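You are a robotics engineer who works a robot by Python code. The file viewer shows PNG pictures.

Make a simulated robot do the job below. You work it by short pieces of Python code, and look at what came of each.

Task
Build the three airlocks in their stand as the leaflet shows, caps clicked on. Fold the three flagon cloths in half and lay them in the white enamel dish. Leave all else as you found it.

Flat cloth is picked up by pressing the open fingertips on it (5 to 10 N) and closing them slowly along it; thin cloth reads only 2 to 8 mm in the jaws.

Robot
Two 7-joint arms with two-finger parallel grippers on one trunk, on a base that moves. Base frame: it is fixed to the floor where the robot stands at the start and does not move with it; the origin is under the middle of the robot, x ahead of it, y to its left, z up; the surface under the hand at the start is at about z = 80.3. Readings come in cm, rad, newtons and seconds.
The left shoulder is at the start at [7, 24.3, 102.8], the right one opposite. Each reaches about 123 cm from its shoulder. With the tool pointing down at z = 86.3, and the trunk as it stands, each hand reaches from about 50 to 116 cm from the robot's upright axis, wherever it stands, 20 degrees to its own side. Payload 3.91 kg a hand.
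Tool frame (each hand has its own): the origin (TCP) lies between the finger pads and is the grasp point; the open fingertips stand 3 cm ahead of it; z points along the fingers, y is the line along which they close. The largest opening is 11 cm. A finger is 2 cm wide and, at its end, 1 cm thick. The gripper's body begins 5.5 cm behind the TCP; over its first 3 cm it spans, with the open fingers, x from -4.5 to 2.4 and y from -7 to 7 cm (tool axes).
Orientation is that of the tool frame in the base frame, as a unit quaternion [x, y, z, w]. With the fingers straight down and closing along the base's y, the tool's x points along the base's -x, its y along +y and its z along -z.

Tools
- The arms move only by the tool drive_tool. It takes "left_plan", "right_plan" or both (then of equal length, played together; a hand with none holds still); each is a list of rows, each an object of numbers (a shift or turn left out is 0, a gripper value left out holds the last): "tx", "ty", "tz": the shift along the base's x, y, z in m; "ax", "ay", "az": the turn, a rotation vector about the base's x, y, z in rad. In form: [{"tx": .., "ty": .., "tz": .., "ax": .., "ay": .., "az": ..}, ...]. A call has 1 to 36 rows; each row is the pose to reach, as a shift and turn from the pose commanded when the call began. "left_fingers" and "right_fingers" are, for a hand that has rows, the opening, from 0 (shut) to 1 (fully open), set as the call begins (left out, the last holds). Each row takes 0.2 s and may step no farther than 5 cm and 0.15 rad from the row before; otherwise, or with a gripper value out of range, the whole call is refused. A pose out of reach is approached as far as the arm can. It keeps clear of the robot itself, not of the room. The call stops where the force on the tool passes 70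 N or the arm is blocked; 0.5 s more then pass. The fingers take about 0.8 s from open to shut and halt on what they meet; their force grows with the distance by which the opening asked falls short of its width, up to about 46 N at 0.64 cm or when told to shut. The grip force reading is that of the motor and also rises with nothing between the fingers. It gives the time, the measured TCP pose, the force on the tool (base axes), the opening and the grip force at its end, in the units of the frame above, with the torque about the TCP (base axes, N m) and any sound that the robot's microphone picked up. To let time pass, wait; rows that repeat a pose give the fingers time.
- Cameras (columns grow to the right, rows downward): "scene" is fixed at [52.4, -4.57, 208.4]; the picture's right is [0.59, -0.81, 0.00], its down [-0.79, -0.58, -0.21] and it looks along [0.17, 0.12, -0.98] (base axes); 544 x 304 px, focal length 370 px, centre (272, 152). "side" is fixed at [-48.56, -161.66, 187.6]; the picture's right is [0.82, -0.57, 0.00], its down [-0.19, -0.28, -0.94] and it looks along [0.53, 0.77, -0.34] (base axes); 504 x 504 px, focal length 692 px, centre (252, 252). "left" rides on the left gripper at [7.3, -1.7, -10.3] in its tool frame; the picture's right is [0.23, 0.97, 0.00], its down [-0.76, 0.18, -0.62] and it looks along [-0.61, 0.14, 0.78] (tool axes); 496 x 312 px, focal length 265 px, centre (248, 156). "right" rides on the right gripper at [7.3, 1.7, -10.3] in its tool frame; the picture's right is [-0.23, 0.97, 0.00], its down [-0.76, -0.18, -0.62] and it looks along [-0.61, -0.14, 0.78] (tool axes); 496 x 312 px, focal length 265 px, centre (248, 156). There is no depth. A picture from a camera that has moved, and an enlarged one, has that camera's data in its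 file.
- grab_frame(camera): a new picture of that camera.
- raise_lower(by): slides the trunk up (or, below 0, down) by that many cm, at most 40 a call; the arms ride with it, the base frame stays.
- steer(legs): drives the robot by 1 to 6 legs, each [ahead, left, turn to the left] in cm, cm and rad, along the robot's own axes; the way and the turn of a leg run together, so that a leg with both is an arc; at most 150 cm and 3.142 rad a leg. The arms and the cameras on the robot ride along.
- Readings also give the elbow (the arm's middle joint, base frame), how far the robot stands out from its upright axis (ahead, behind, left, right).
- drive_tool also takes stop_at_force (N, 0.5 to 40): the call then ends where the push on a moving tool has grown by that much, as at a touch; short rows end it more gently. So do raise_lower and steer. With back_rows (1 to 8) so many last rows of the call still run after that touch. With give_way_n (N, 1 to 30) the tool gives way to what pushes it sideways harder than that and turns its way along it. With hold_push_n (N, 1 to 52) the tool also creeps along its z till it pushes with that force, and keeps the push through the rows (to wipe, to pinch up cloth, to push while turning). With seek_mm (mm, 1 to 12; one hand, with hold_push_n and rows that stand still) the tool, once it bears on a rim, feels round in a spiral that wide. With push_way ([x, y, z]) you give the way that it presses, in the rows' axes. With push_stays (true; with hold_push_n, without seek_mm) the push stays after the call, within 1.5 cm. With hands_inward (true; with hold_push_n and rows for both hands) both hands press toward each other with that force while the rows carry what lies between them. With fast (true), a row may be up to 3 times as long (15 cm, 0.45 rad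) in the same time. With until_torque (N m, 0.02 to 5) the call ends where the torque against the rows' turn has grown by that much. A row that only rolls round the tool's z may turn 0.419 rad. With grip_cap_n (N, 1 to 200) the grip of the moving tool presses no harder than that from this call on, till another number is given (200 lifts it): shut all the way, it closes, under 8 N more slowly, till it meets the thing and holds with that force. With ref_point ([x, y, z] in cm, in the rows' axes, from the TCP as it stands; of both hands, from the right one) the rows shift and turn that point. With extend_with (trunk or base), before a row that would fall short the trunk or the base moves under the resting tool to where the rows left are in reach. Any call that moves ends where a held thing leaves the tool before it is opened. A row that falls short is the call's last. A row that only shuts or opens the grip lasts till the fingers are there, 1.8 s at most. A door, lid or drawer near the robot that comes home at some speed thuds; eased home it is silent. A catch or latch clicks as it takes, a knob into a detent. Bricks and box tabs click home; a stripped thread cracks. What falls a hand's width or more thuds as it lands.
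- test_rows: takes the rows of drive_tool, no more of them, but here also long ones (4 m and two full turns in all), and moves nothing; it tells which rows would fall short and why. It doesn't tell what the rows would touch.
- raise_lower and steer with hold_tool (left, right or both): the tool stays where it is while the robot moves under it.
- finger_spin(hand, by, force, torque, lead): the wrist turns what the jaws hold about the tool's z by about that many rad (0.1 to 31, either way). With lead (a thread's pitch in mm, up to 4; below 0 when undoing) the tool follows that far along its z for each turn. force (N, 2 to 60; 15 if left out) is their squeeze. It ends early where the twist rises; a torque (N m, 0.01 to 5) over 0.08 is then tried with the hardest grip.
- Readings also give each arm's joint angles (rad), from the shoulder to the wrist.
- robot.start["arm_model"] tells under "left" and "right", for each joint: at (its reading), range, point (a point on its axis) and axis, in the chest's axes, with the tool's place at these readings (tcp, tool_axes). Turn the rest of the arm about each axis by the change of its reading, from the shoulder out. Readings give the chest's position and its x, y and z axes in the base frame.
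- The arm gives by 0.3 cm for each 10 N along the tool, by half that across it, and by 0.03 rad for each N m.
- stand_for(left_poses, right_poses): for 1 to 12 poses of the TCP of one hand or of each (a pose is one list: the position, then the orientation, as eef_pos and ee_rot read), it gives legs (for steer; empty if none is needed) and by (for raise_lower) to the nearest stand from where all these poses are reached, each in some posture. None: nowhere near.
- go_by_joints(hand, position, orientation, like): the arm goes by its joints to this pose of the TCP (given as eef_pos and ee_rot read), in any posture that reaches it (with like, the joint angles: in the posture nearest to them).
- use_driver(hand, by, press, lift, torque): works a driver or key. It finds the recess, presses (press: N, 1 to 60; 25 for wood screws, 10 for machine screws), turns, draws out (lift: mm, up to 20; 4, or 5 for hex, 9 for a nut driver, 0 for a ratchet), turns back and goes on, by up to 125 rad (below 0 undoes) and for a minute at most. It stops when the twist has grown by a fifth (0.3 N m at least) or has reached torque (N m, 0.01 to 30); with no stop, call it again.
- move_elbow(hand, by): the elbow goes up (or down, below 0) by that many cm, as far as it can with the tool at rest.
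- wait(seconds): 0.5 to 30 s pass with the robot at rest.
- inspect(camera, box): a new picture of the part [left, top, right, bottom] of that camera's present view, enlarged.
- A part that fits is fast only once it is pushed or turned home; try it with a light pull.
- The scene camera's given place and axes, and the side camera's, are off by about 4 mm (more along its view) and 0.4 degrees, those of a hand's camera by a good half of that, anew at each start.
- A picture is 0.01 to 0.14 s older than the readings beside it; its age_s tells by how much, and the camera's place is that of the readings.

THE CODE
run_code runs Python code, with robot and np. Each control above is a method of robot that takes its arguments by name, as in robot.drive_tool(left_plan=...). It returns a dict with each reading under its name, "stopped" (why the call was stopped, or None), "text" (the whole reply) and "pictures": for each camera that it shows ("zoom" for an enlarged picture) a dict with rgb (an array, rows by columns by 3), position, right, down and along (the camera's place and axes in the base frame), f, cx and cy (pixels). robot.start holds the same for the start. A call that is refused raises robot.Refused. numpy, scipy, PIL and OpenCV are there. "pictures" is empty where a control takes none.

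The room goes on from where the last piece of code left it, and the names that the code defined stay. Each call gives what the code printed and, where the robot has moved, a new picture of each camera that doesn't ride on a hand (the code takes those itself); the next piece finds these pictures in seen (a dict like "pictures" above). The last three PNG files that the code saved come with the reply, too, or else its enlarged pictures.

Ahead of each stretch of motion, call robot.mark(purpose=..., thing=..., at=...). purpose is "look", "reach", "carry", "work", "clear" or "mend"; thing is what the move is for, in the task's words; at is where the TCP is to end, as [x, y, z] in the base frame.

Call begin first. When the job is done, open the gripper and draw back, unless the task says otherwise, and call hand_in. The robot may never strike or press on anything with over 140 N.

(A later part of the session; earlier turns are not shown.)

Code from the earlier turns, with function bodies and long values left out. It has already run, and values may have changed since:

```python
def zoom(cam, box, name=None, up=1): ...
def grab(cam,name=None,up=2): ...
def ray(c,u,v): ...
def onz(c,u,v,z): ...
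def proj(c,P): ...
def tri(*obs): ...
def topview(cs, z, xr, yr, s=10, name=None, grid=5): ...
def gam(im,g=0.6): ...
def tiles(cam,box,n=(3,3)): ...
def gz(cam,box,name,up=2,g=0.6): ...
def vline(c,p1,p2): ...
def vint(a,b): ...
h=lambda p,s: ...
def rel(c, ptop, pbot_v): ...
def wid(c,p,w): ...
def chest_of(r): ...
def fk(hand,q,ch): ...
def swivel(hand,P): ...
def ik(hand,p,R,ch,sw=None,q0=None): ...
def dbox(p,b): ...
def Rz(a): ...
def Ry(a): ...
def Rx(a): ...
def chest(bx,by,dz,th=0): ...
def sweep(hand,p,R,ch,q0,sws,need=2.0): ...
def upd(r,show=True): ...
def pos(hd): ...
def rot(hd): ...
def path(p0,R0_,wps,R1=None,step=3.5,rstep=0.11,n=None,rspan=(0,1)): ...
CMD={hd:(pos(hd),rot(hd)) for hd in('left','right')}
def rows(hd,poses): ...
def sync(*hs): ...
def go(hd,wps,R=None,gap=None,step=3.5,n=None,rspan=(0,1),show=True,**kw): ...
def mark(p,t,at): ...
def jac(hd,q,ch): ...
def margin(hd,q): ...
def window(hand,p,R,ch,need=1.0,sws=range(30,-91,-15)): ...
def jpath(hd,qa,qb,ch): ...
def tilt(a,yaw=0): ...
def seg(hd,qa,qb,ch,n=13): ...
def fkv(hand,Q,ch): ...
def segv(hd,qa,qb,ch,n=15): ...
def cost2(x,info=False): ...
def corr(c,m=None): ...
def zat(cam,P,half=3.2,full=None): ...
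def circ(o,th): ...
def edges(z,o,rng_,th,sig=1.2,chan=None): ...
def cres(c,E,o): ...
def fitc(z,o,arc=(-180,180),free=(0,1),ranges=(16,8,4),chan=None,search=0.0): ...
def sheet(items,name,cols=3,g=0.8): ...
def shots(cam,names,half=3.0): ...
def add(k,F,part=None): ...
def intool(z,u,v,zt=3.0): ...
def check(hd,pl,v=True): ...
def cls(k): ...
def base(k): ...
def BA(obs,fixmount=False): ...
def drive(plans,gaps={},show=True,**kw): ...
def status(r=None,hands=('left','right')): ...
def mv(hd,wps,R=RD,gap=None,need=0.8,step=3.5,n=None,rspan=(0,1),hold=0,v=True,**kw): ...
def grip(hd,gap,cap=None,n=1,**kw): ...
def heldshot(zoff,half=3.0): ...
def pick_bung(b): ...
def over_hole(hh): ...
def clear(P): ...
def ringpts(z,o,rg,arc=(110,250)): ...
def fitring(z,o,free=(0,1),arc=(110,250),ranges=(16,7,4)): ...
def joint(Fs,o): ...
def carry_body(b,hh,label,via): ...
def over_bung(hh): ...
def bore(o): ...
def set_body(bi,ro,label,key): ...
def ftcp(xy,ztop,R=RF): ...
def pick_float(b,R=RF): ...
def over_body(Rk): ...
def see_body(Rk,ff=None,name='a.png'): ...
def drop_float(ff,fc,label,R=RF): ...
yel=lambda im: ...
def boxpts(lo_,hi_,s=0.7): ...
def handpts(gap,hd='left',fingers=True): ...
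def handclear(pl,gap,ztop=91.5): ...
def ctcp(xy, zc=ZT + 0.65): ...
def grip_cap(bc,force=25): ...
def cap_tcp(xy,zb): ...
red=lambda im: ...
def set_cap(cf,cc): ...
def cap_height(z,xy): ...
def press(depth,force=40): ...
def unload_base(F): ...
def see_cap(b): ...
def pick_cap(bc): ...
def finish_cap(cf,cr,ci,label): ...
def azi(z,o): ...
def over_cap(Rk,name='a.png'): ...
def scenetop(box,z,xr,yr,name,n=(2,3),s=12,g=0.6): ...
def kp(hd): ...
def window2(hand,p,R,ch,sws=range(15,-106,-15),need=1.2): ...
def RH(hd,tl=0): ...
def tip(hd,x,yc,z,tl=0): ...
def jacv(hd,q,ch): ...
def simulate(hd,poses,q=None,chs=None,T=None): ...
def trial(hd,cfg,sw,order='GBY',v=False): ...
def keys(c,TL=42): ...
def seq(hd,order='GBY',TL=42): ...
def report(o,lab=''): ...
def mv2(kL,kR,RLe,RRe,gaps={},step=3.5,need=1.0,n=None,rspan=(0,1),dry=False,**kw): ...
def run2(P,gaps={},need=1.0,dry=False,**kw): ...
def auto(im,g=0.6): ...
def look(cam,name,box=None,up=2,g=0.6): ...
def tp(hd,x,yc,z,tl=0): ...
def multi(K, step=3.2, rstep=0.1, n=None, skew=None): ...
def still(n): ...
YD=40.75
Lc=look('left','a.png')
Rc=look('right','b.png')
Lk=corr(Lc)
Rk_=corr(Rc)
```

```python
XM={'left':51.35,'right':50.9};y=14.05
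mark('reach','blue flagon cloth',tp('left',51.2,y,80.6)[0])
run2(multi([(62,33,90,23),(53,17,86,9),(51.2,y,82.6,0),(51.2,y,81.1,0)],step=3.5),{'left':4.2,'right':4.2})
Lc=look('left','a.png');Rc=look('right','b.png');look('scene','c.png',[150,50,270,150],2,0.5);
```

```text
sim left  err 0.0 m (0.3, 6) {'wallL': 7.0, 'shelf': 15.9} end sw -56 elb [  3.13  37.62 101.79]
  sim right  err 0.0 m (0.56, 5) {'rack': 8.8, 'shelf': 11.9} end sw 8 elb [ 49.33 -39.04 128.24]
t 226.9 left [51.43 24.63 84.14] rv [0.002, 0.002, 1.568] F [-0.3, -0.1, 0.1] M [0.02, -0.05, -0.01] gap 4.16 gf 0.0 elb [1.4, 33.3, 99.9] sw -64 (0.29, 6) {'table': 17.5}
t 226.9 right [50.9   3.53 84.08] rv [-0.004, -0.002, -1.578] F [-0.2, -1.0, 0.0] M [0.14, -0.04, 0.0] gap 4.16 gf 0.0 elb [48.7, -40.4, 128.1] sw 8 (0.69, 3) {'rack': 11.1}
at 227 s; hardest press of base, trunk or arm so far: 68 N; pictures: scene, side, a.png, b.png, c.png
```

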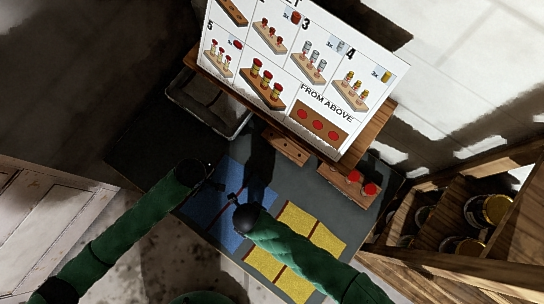

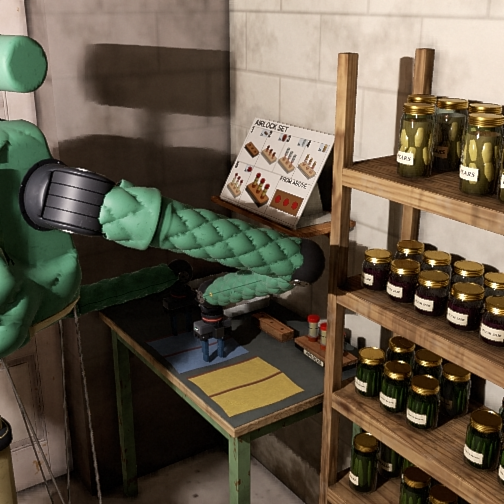

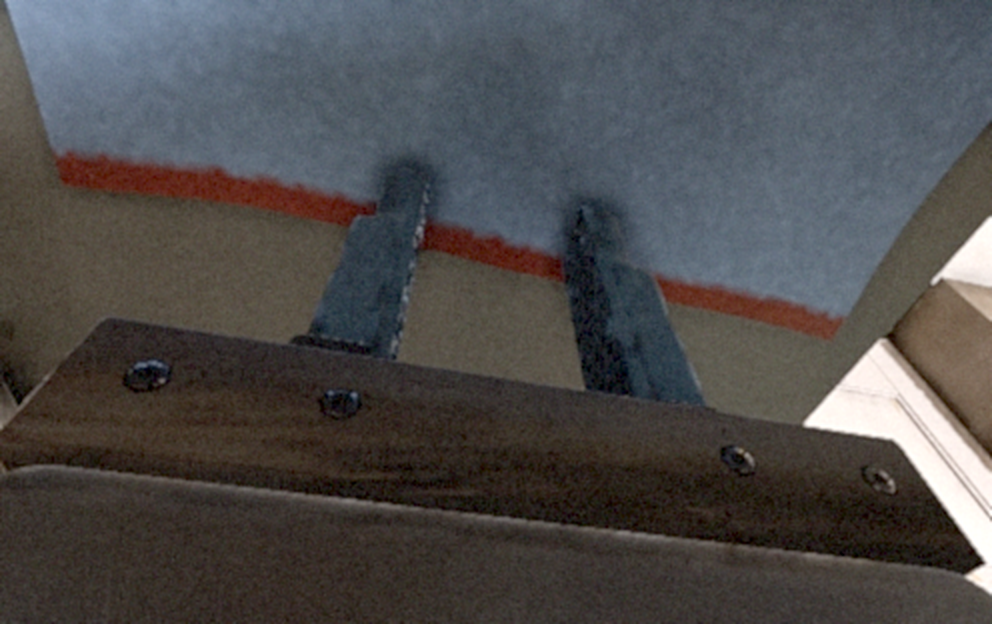

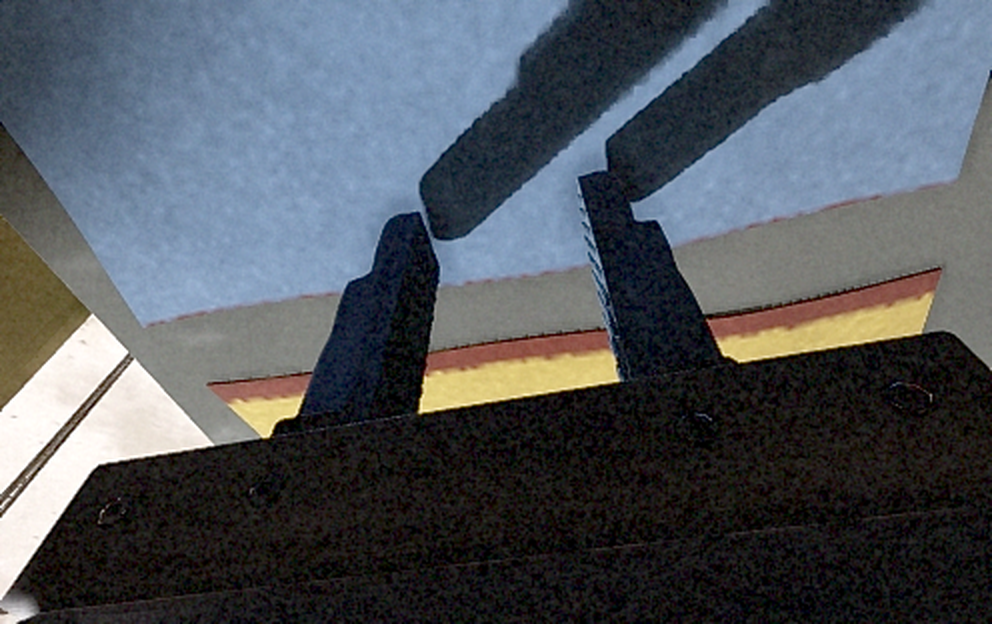

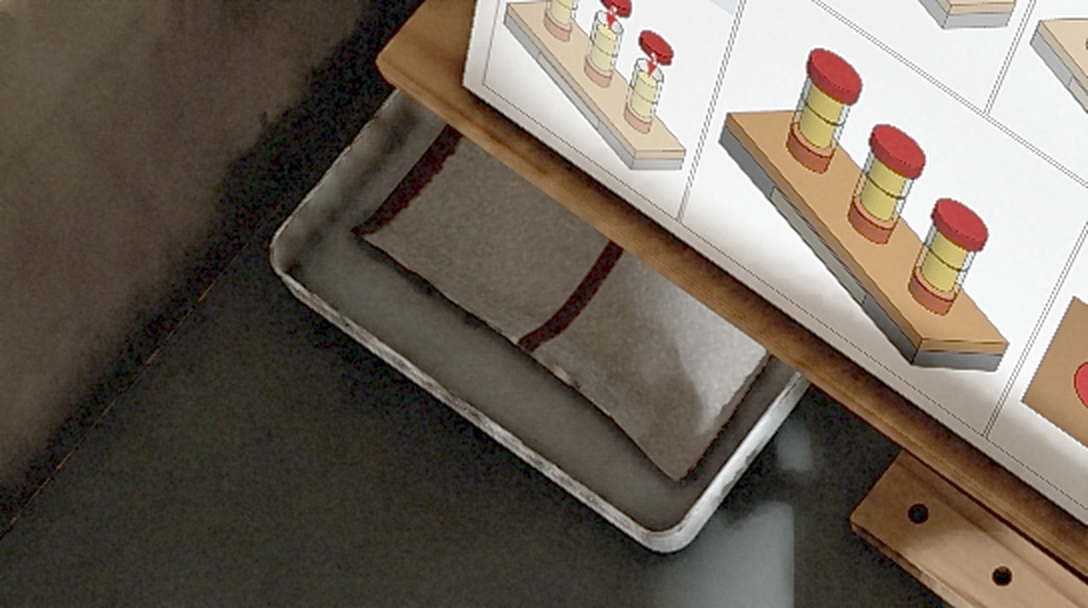

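```python
import inspect as _i
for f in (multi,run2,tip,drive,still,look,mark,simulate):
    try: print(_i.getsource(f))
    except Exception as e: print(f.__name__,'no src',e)
print(pos('left'),pos('right'),y,CMD)
look('scene','sc'); look('side','sd')
```

```text
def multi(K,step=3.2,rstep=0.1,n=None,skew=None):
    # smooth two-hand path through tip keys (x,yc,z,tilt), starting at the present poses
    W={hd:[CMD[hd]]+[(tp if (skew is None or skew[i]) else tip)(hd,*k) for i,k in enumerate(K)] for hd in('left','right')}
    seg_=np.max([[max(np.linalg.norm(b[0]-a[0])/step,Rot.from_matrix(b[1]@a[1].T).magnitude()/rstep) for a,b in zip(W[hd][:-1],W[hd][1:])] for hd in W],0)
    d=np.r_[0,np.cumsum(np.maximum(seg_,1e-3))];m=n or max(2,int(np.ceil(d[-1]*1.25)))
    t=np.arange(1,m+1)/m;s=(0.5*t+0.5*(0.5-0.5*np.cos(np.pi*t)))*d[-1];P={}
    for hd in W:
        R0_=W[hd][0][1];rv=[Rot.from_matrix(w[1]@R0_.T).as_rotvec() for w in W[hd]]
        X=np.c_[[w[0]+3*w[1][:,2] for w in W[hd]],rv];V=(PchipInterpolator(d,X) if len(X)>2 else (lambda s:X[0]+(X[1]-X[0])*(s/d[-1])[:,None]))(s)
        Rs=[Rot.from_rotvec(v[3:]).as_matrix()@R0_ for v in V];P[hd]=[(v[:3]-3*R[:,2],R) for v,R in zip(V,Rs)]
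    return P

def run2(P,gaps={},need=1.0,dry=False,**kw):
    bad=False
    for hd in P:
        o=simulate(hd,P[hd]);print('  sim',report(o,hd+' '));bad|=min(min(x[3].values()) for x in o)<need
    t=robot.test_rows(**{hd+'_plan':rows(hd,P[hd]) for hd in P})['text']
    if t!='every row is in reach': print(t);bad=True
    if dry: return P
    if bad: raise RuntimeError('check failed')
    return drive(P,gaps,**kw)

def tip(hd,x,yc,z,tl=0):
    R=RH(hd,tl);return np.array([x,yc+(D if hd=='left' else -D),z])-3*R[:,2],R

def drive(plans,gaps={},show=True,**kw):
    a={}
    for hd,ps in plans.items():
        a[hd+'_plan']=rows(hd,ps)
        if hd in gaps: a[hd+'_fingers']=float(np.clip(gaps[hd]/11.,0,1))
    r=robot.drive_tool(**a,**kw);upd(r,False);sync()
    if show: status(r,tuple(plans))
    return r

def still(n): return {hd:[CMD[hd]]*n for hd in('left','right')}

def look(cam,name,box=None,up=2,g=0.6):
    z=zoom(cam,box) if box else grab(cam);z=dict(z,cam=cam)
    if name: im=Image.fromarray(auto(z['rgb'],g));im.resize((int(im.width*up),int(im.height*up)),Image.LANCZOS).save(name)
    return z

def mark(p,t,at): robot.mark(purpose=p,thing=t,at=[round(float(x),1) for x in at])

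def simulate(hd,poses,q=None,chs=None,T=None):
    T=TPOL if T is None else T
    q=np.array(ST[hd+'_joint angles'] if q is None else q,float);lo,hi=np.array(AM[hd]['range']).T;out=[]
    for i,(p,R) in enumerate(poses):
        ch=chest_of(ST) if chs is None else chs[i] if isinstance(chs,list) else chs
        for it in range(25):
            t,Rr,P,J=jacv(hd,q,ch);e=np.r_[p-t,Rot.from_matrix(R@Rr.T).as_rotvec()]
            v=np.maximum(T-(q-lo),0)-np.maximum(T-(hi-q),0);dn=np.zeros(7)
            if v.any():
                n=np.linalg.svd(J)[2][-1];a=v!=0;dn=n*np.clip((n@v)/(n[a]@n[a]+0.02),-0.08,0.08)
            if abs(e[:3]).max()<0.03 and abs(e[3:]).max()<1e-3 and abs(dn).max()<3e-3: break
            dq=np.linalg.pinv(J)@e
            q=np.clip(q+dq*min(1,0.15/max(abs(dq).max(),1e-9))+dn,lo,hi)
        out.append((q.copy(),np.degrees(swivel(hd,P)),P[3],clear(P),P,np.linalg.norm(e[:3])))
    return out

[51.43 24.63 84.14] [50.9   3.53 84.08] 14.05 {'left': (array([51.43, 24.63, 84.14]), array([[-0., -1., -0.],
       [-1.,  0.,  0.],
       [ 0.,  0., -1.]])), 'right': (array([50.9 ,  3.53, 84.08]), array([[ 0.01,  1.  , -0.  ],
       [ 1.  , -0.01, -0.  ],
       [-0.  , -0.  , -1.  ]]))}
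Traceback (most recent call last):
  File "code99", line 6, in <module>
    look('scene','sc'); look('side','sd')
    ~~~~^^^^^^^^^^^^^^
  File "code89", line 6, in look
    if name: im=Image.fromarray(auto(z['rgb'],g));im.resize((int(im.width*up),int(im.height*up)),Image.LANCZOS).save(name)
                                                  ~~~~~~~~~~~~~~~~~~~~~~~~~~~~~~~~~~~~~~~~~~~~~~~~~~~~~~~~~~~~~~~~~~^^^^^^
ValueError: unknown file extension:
at 227 s; hardest press of base, trunk or arm so far: 68 N; pictures: none, as the robot has not moved
```

```python
look('scene','sc.png'); look('side','sd.png'); look('scene','dish.png',box=[150,50,270,150]);
```

```text
at 227 s; hardest press of base, trunk or arm so far: 68 N; pictures: sc.png, sd.png, dish.png
```

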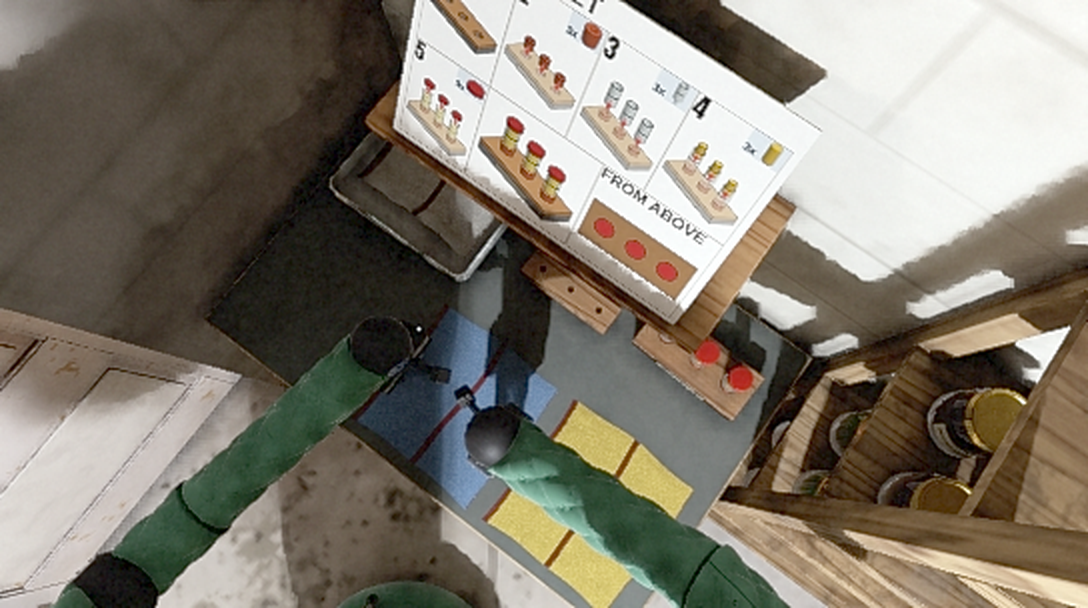

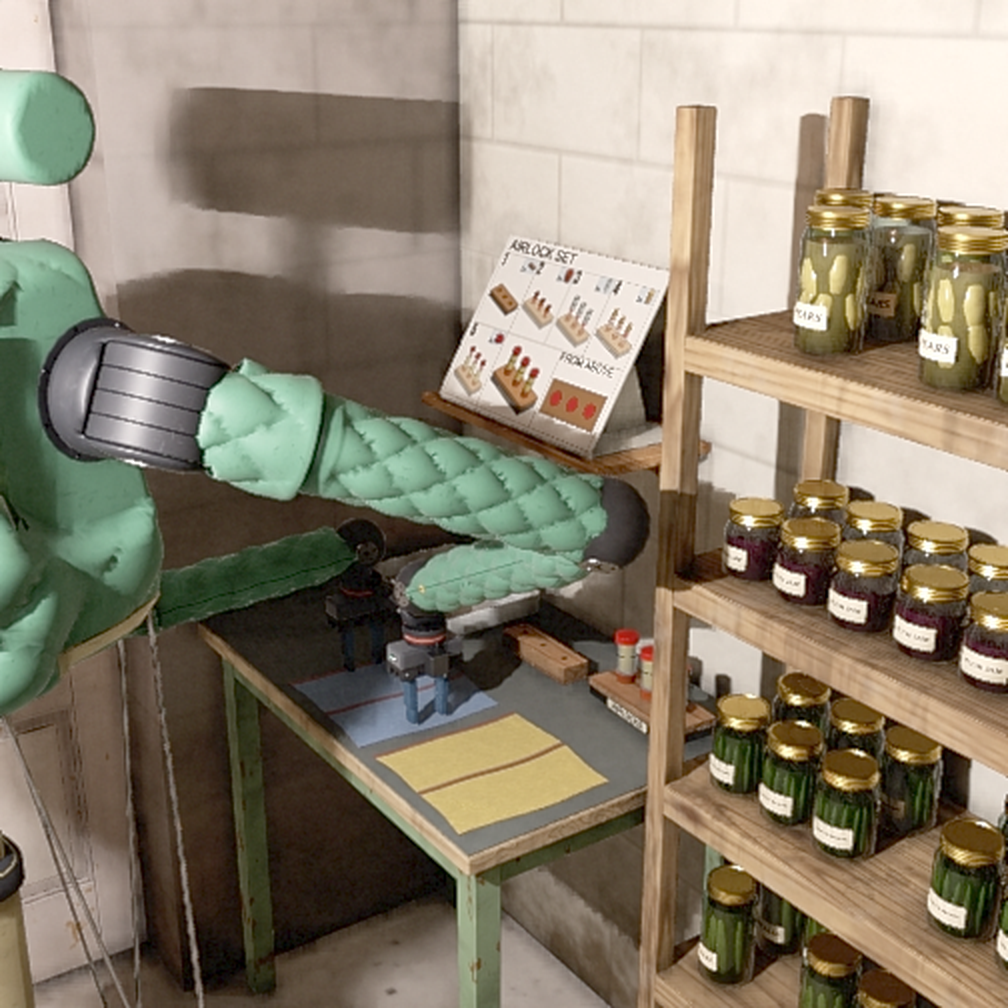

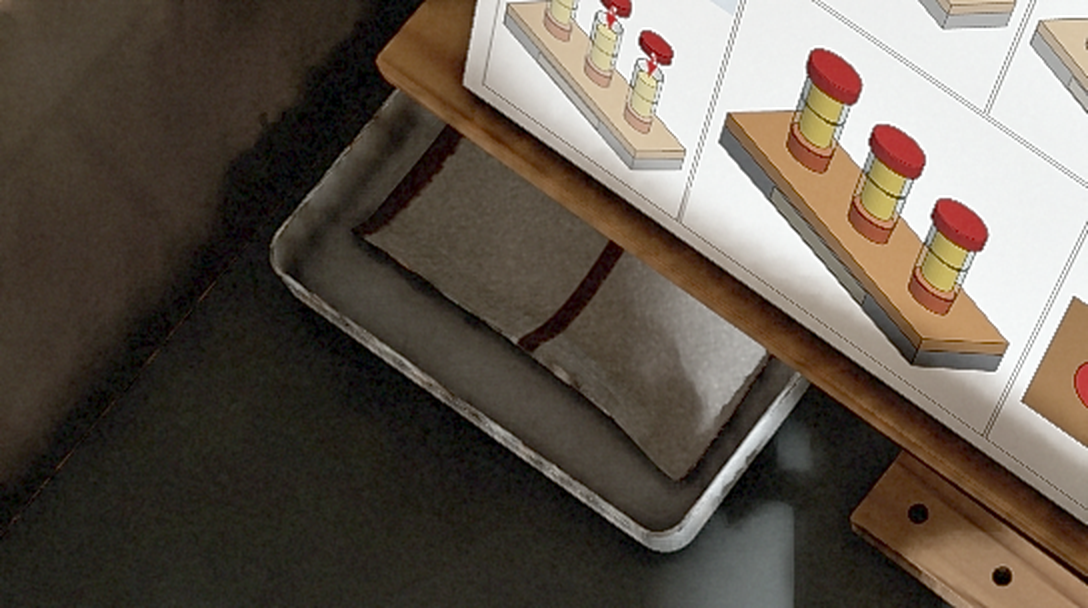

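```python
mark('work','pinch up blue flagon cloth',pos('left')-[0,0,0.6])
drive({hd:[(CMD[hd][0]-[0,0,0.3],CMD[hd][1])]*6 for hd in('left','right')},hold_push_n=7)
drive(still(10),{'left':0,'right':0},hold_push_n=7,grip_cap_n=7.5)
look('left','l.png');look('right','r.png');look('side','sd.png',box=[125,285,265,405])
```

```text
t 228.4 left [51.4  24.62 83.53] rv [0.002, -0.002, 1.568] F [-0.2, 0.6, 6.7] M [0.07, -0.02, 0.01] gap 4.16 gf 0.1 elb [1.5, 33.2, 99.8] sw -64 (0.31, 6) {'table': 17.2}
t 228.4 right [50.93  3.5  83.45] rv [-0.004, -0.004, -1.578] F [-1.4, -2.2, 8.1] M [0.02, -0.01, -0.02] gap 4.16 gf 0.0 elb [48.6, -40.1, 127.7] sw 8 (0.69, 3) {'rack': 11.4}
t 233.4 left [51.39 24.58 83.53] rv [-0.002, -0.004, 1.574] F [1.2, -0.7, 7.6] M [0.04, -0.06, 0.0] gap 0.27 gf 11.0 elb [1.3, 33.1, 99.7] sw -64 (0.31, 6) {'table': 17.1}
t 233.4 right [50.95  3.55 83.45] rv [-0.002, -0.002, -1.578] F [0.8, 0.1, 5.7] M [0.09, -0.09, 0.0] gap 0.27 gf 10.7 elb [48.6, -40.1, 127.6] sw 8 (0.69, 3) {'rack': 11.4}
at 233 s; hardest press of base, trunk or arm so far: 68 N; pictures: scene, side, l.png, r.png, sd.png
```

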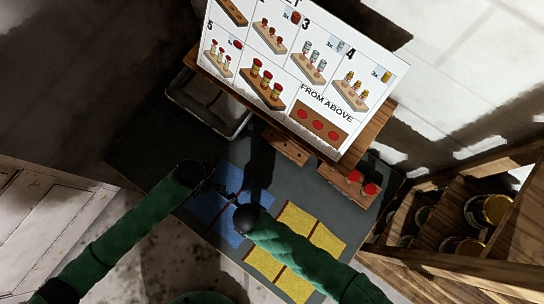

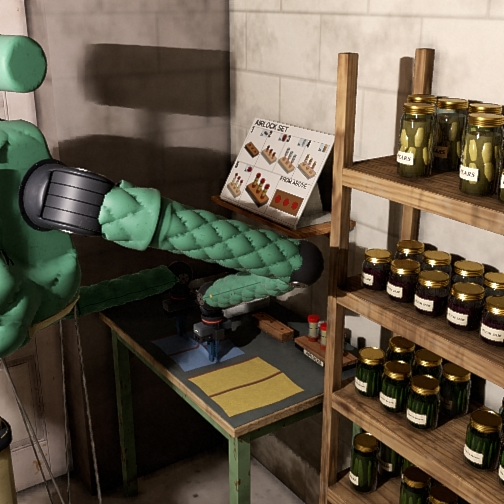

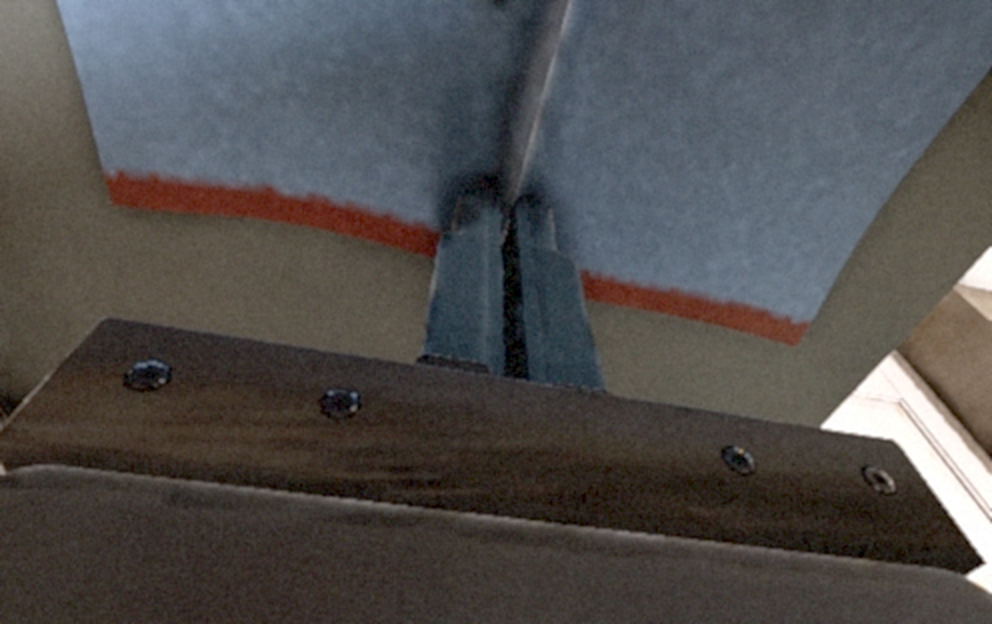

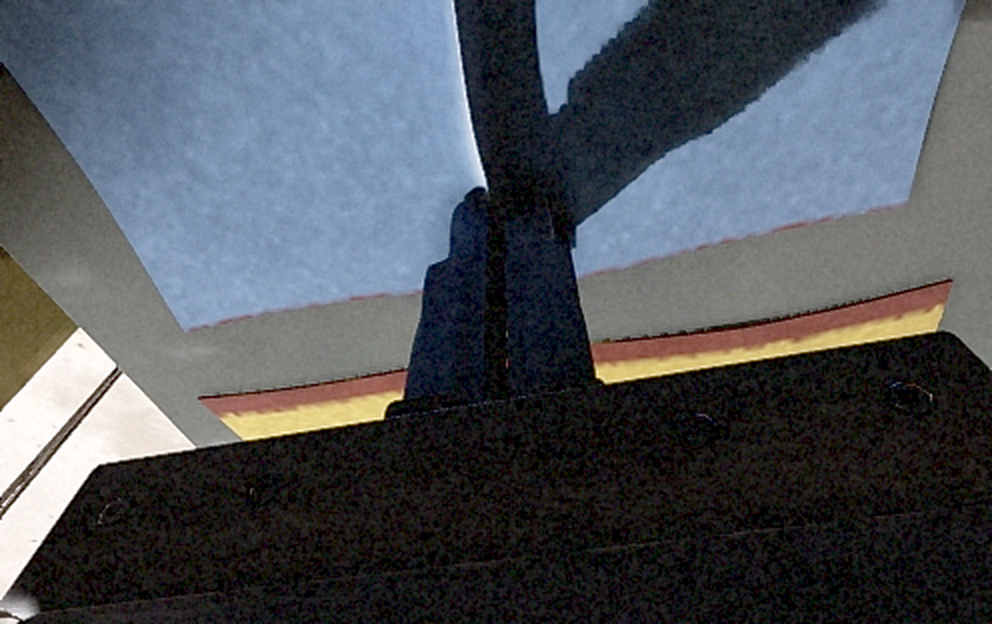

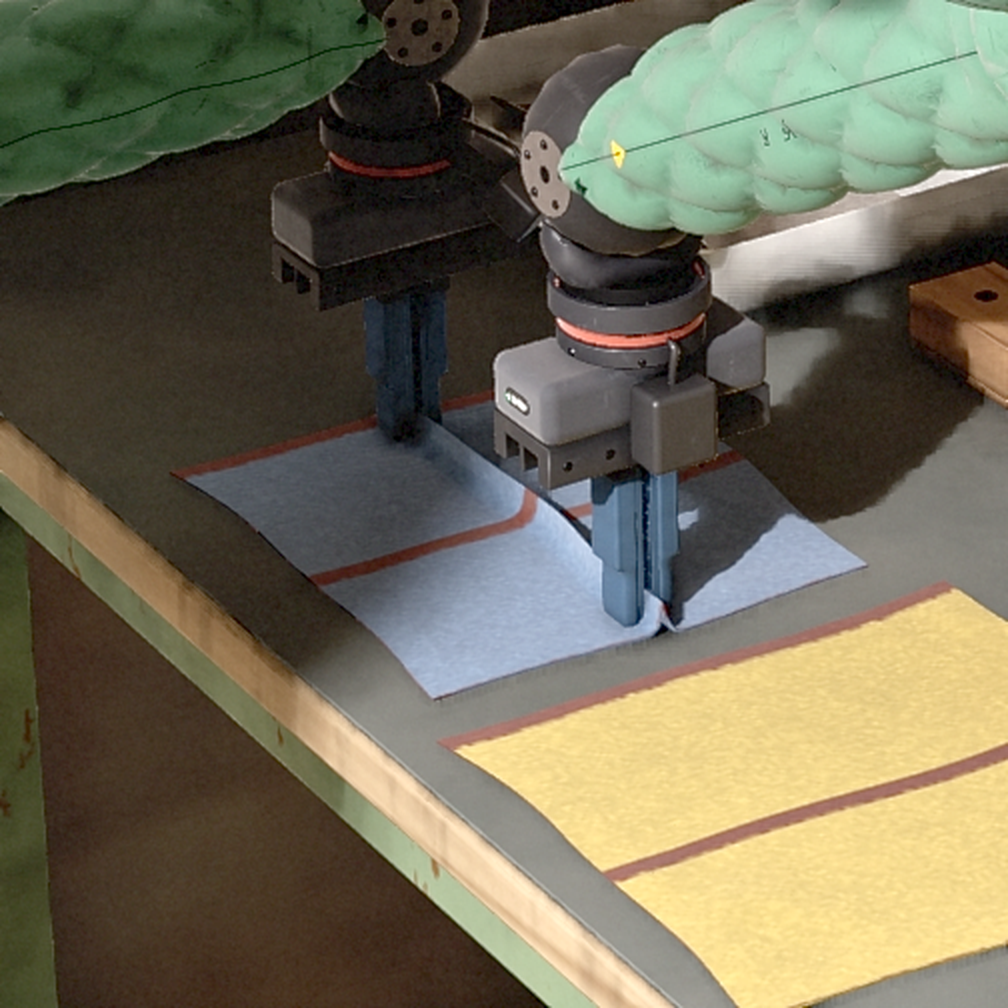

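```python
YD=40.75
K=[(51.2,y+0.1,84,3),(51.4,y+0.2,90,15),(53,y+4,94.8,24),(56,y+14,96,29)]
run2(multi(K,step=2.4,skew=[1,1,0,0]),dry=True)
drive(still(1),{'left':0,'right':0},grip_cap_n=20)
mark('work','fold blue flagon cloth in half',tip('left',*K[-1])[0])
run2(multi(K,step=2.4,skew=[1,1,0,0]))
look('side','sd.png',box=[125,245,255,355]);look('left','l.png');look('right','r.png')
```

```text
sim left  err 0.0 m (0.3, 6) {'wallL': 15.1, 'table': 18.0} end sw -55 elb [ -3.23  44.19 103.11]
  sim right  err 0.0 m (0.46, 5) {'rack': 8.1, 'bracket': 12.1} end sw 5 elb [ 52.2  -27.74 133.49]
t 234.0 left [51.41 24.59 83.53] rv [0.0, 0.002, 1.571] F [0.8, -1.2, 8.1] M [0.08, -0.08, 0.0] gap 0.25 gf 17.8 elb [1.4, 33.1, 99.8] sw -64 (0.31, 6) {'table': 17.2}
t 234.0 right [50.94  3.55 83.45] rv [-0.0, -0.002, -1.578] F [0.4, -0.3, 8.2] M [0.06, -0.08, 0.0] gap 0.25 gf 19.7 elb [48.6, -40.2, 127.6] sw 8 (0.69, 3) {'rack': 11.4}
  sim left  err 0.0 m (0.3, 6) {'wallL': 15.2, 'table': 18.1} end sw -55 elb [ -3.23  44.12 103.1 ]
  sim right  err 0.0 m (0.46, 5) {'rack': 8.2, 'bracket': 12.1} end sw 5 elb [ 52.16 -27.74 133.51]
t 237.8 left [54.55 38.66 98.33] rv [-0.399, -0.396, 1.53] F [-0.8, -2.3, -0.3] M [-0.03, -0.07, -0.02] gap 0.25 gf 18.1 elb [-3.5, 41.4, 101.5] sw -60 (0.59, 6) {'wallL': 15.7}
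t 237.8 right [54.55 17.39 98.29] rv [0.394, -0.401, -1.53] F [0.6, 1.7, -0.3] M [0.1, 0.09, 0.05] gap 0.25 gf 19.6 elb [51.9, -29.4, 132.9] sw 5 (0.43, 5) {'rack': 8.6}
at 238 s; hardest press of base, trunk or arm so far: 68 N; pictures: scene, side, sd.png, l.png, r.png
```

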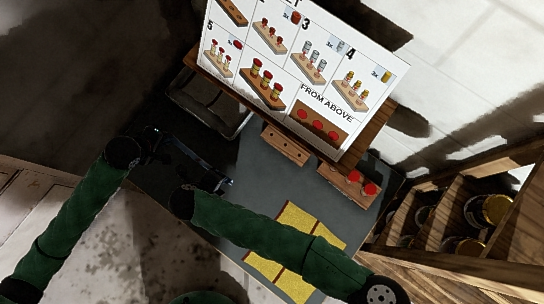

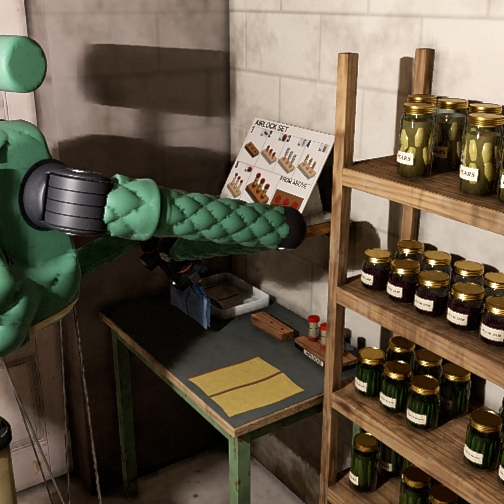

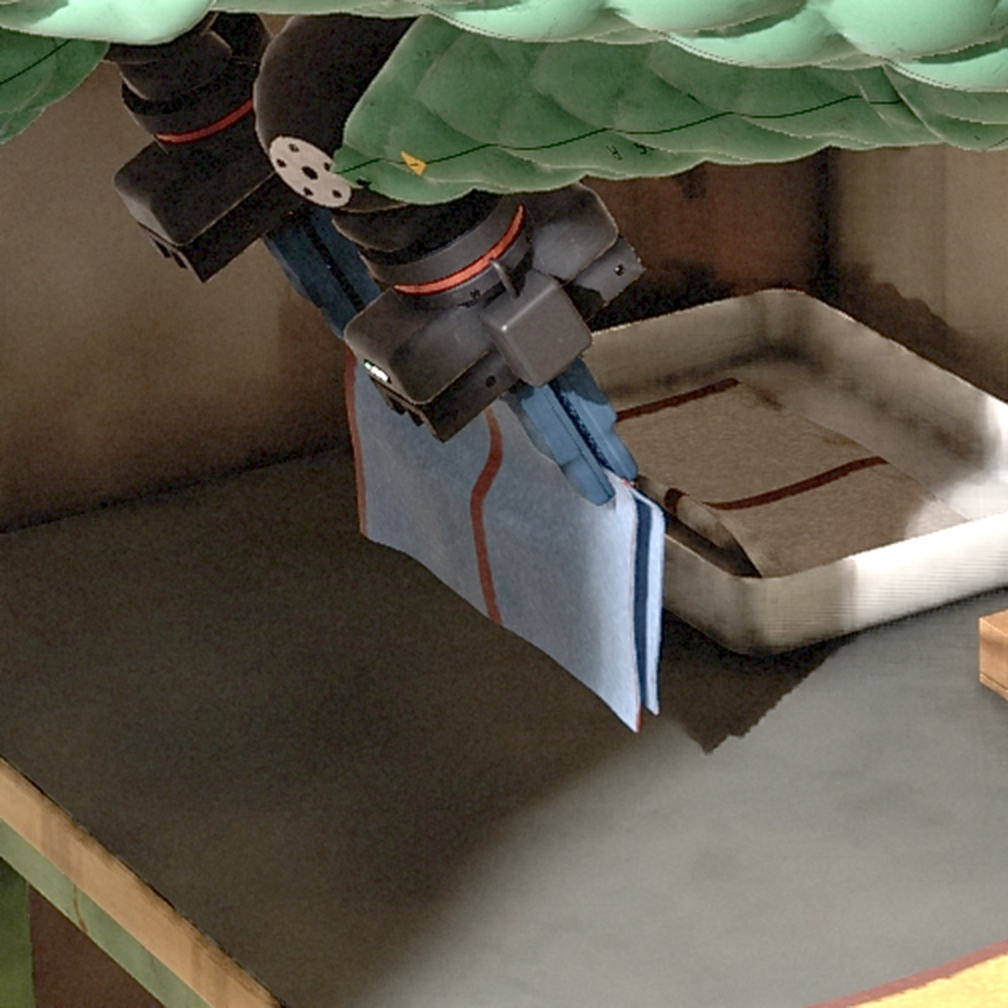

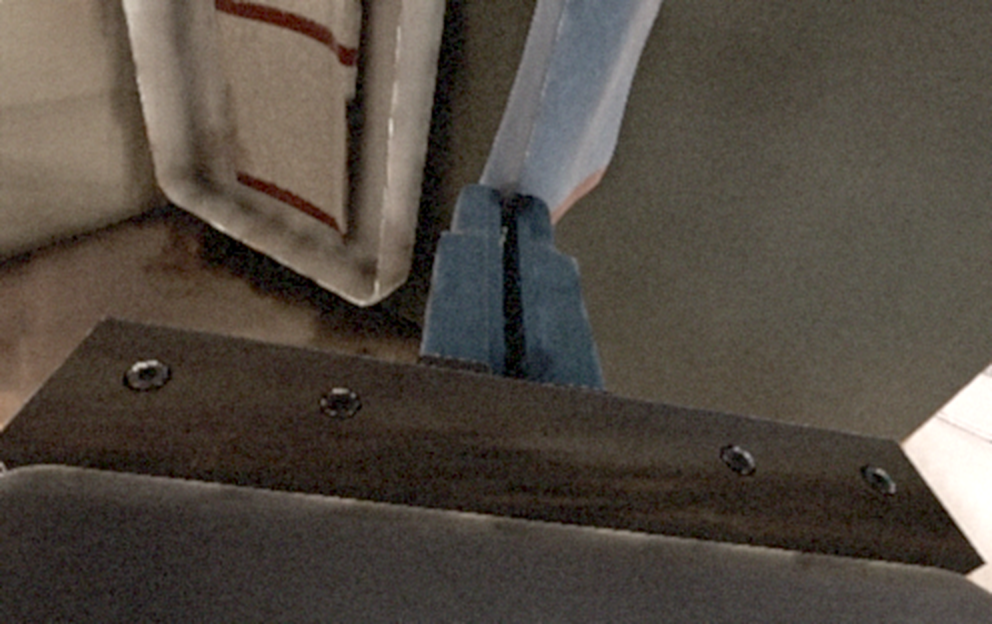

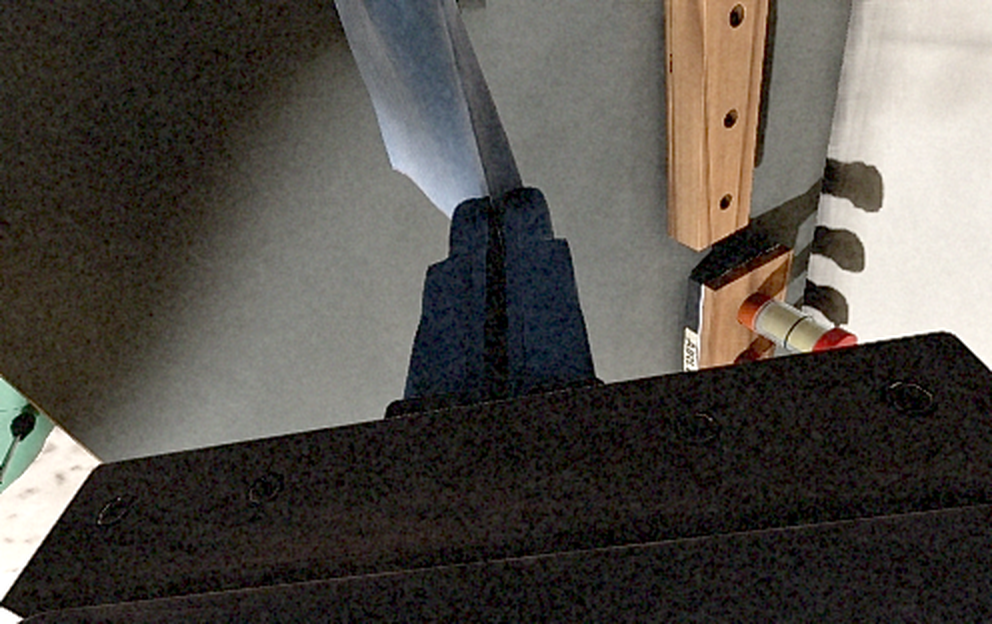

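```python
K=[(60,38,96.2,32),(65,YD,96.2,34),(71.5,YD,95.9,36),(79,YD,94.2,40),(85.3,YD,93.2,42)]
K2=[(84.8,YD,91.8,42),(81.7,YD,89.2,41),(77.8,YD,85.6,40),(74.5,YD,82.9,40)]
P=multi(K,step=2.6,skew=[0]*5)
run2(P,dry=True)
# check the lay-down after it
for hd in P:
    o=simulate(hd,P[hd]+[tip(hd,*k) for k in K2]);print(report(o[-4:],hd))
mark('carry','blue flagon cloth to the white enamel dish',tip('left',*K2[-1])[0])
run2(P)
look('side','sd.png',box=[170,245,290,345]);look('left','l.png');look('right','r.png')
```

```text
sim left  err 0.0 m (0.5, 2) {'wallL': 6.0, 'shelf': 10.5} end sw -67 elb [ 21.87  37.68 117.04]
  sim right  err 0.0 m (0.43, 5) {'shelf': 3.5, 'leaflet': 5.2} end sw 8 elb [ 47.73  -8.63 130.34]
left err 0.0 m (0.5, 2) {'wallL': 6.0, 'shelf': 11.5} end sw -64 elb [ 11.36  39.1  107.5 ]
right err 0.0 m (0.34, 5) {'shelf': 4.7, 'leaflet': 6.4} end sw 8 elb [ 46.04  -9.85 125.21]
  sim left  err 0.0 m (0.5, 2) {'wallL': 6.0, 'shelf': 10.5} end sw -67 elb [ 21.87  37.68 117.04]
  sim right  err 0.0 m (0.43, 5) {'shelf': 3.5, 'leaflet': 5.2} end sw 8 elb [ 47.73  -8.63 130.34]
t 242.2 left [83.26 51.33 95.33] rv [-0.572, -0.57, 1.496] F [-1.0, -1.5, 0.0] M [-0.06, -0.06, -0.05] gap 0.25 gf 18.0 elb [21.3, 37.7, 117.1] sw -68 (0.51, 2) {'wallL': 4.9}
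t 242.2 right [83.25 30.15 95.32] rv [0.57, -0.568, -1.498] F [-0.4, 1.1, -0.2] M [0.09, -0.03, 0.09] gap 0.25 gf 19.7 elb [48.5, -11.4, 130.7] sw 8 (0.41, 5) {'shelf': 3.3}
at 243 s; hardest press of base, trunk or arm so far: 68 N; pictures: scene, side, sd.png, l.png, r.png
```

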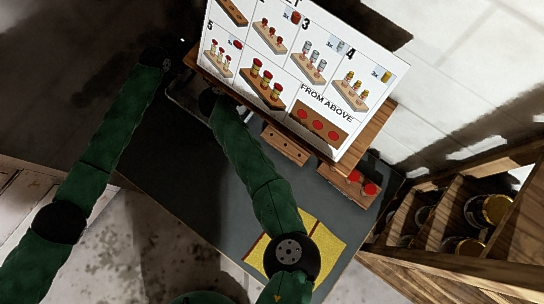

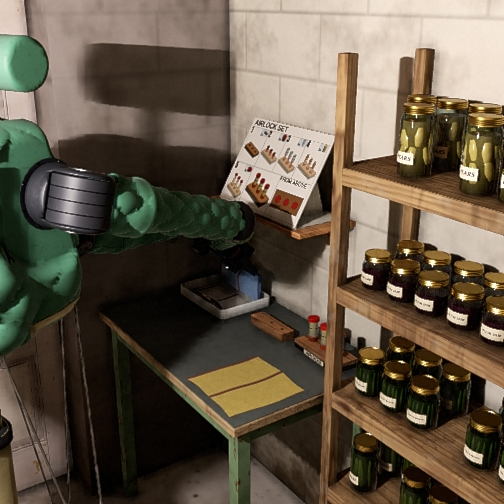

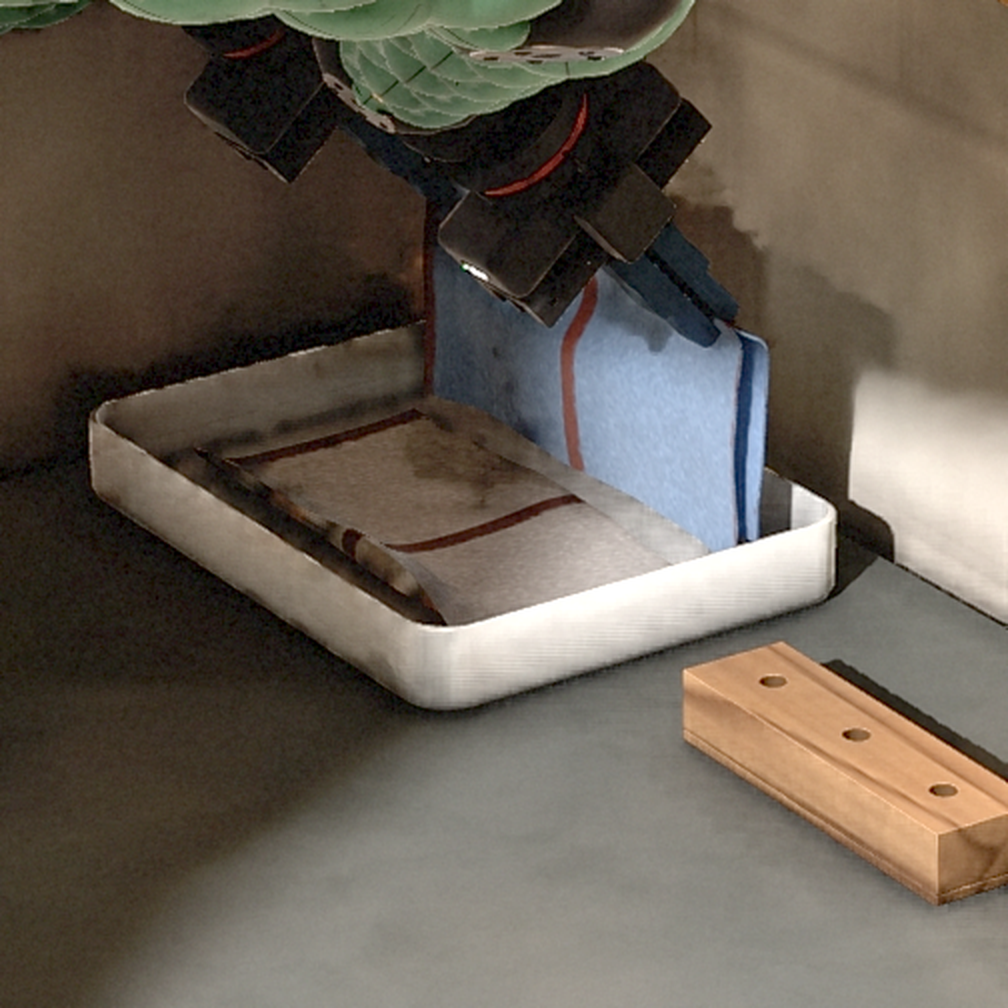

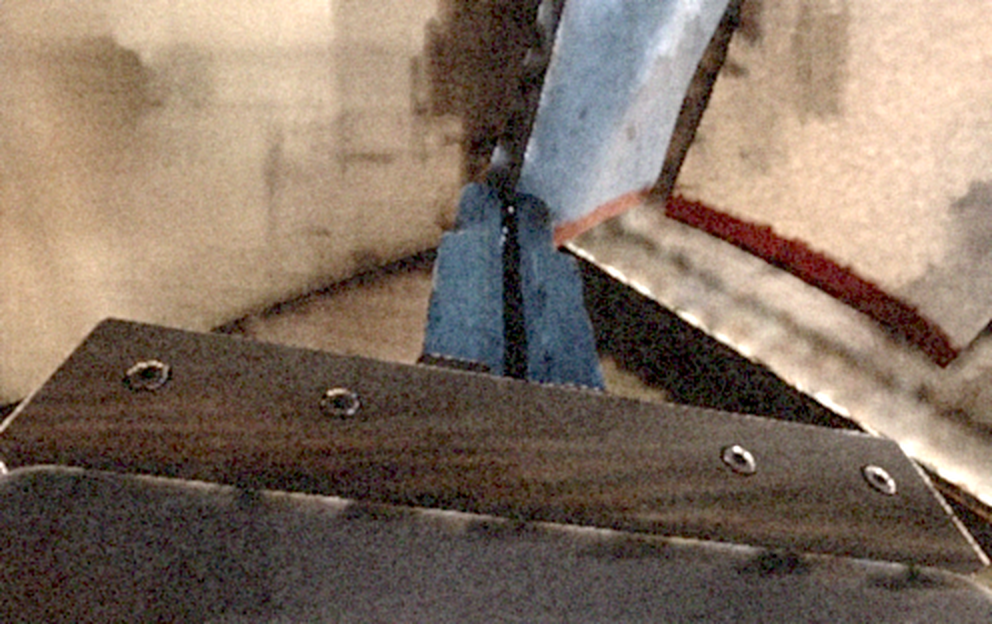

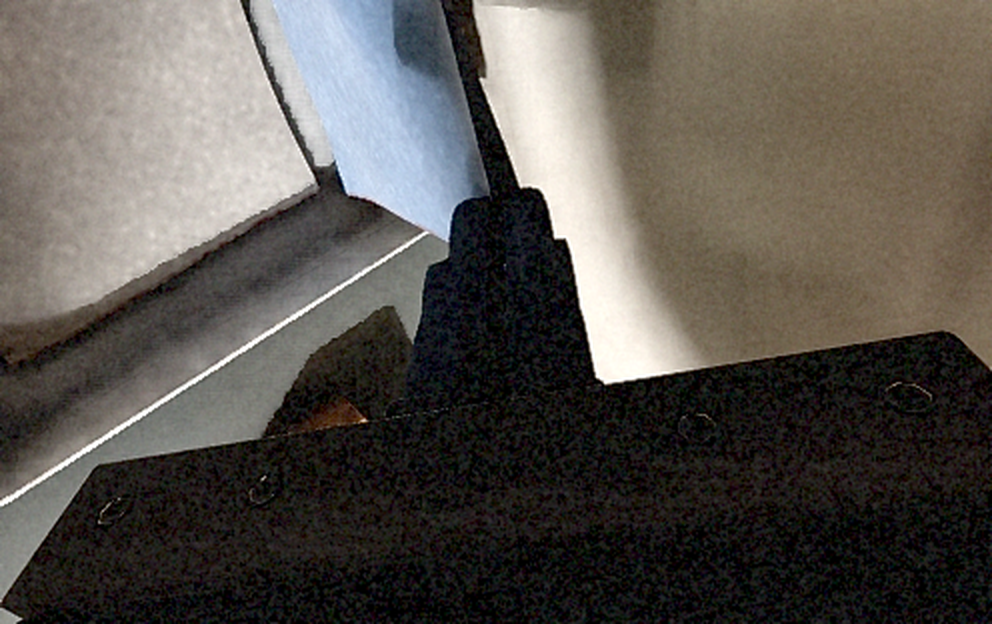

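```python
run2(multi(K2,step=1.7,skew=[0]*4),stop_at_force=None) if False else run2(multi(K2,step=1.7,skew=[0]*4))
look('side','sd.png',box=[160,245,280,345]);look('left','l.png');look('right','r.png')
```

```text
sim left  err 0.0 m (0.5, 2) {'wallL': 6.0, 'shelf': 11.2} end sw -65 elb [ 11.3   39.07 107.07]
  sim right  err 0.0 m (0.33, 5) {'shelf': 4.2, 'leaflet': 5.9} end sw 7 elb [ 46.56 -10.15 125.02]
t 247.3 left [72.55 51.39 85.19] rv [-0.547, -0.551, 1.497] F [-0.2, -1.7, 0.1] M [-0.04, 0.01, -0.03] gap 0.25 gf 17.8 elb [11.1, 39.1, 107.8] sw -65 (0.6, 2) {'wallL': 4.9}
t 247.3 right [72.53 30.2  85.25] rv [0.544, -0.551, -1.498] F [-0.2, 0.9, -0.3] M [0.1, -0.03, 0.09] gap 0.25 gf 19.6 elb [46.6, -11.9, 125.6] sw 8 (0.31, 5) {'shelf': 14.4}
at 247 s; hardest press of base, trunk or arm so far: 68 N; pictures: scene, side, sd.png, l.png, r.png
```

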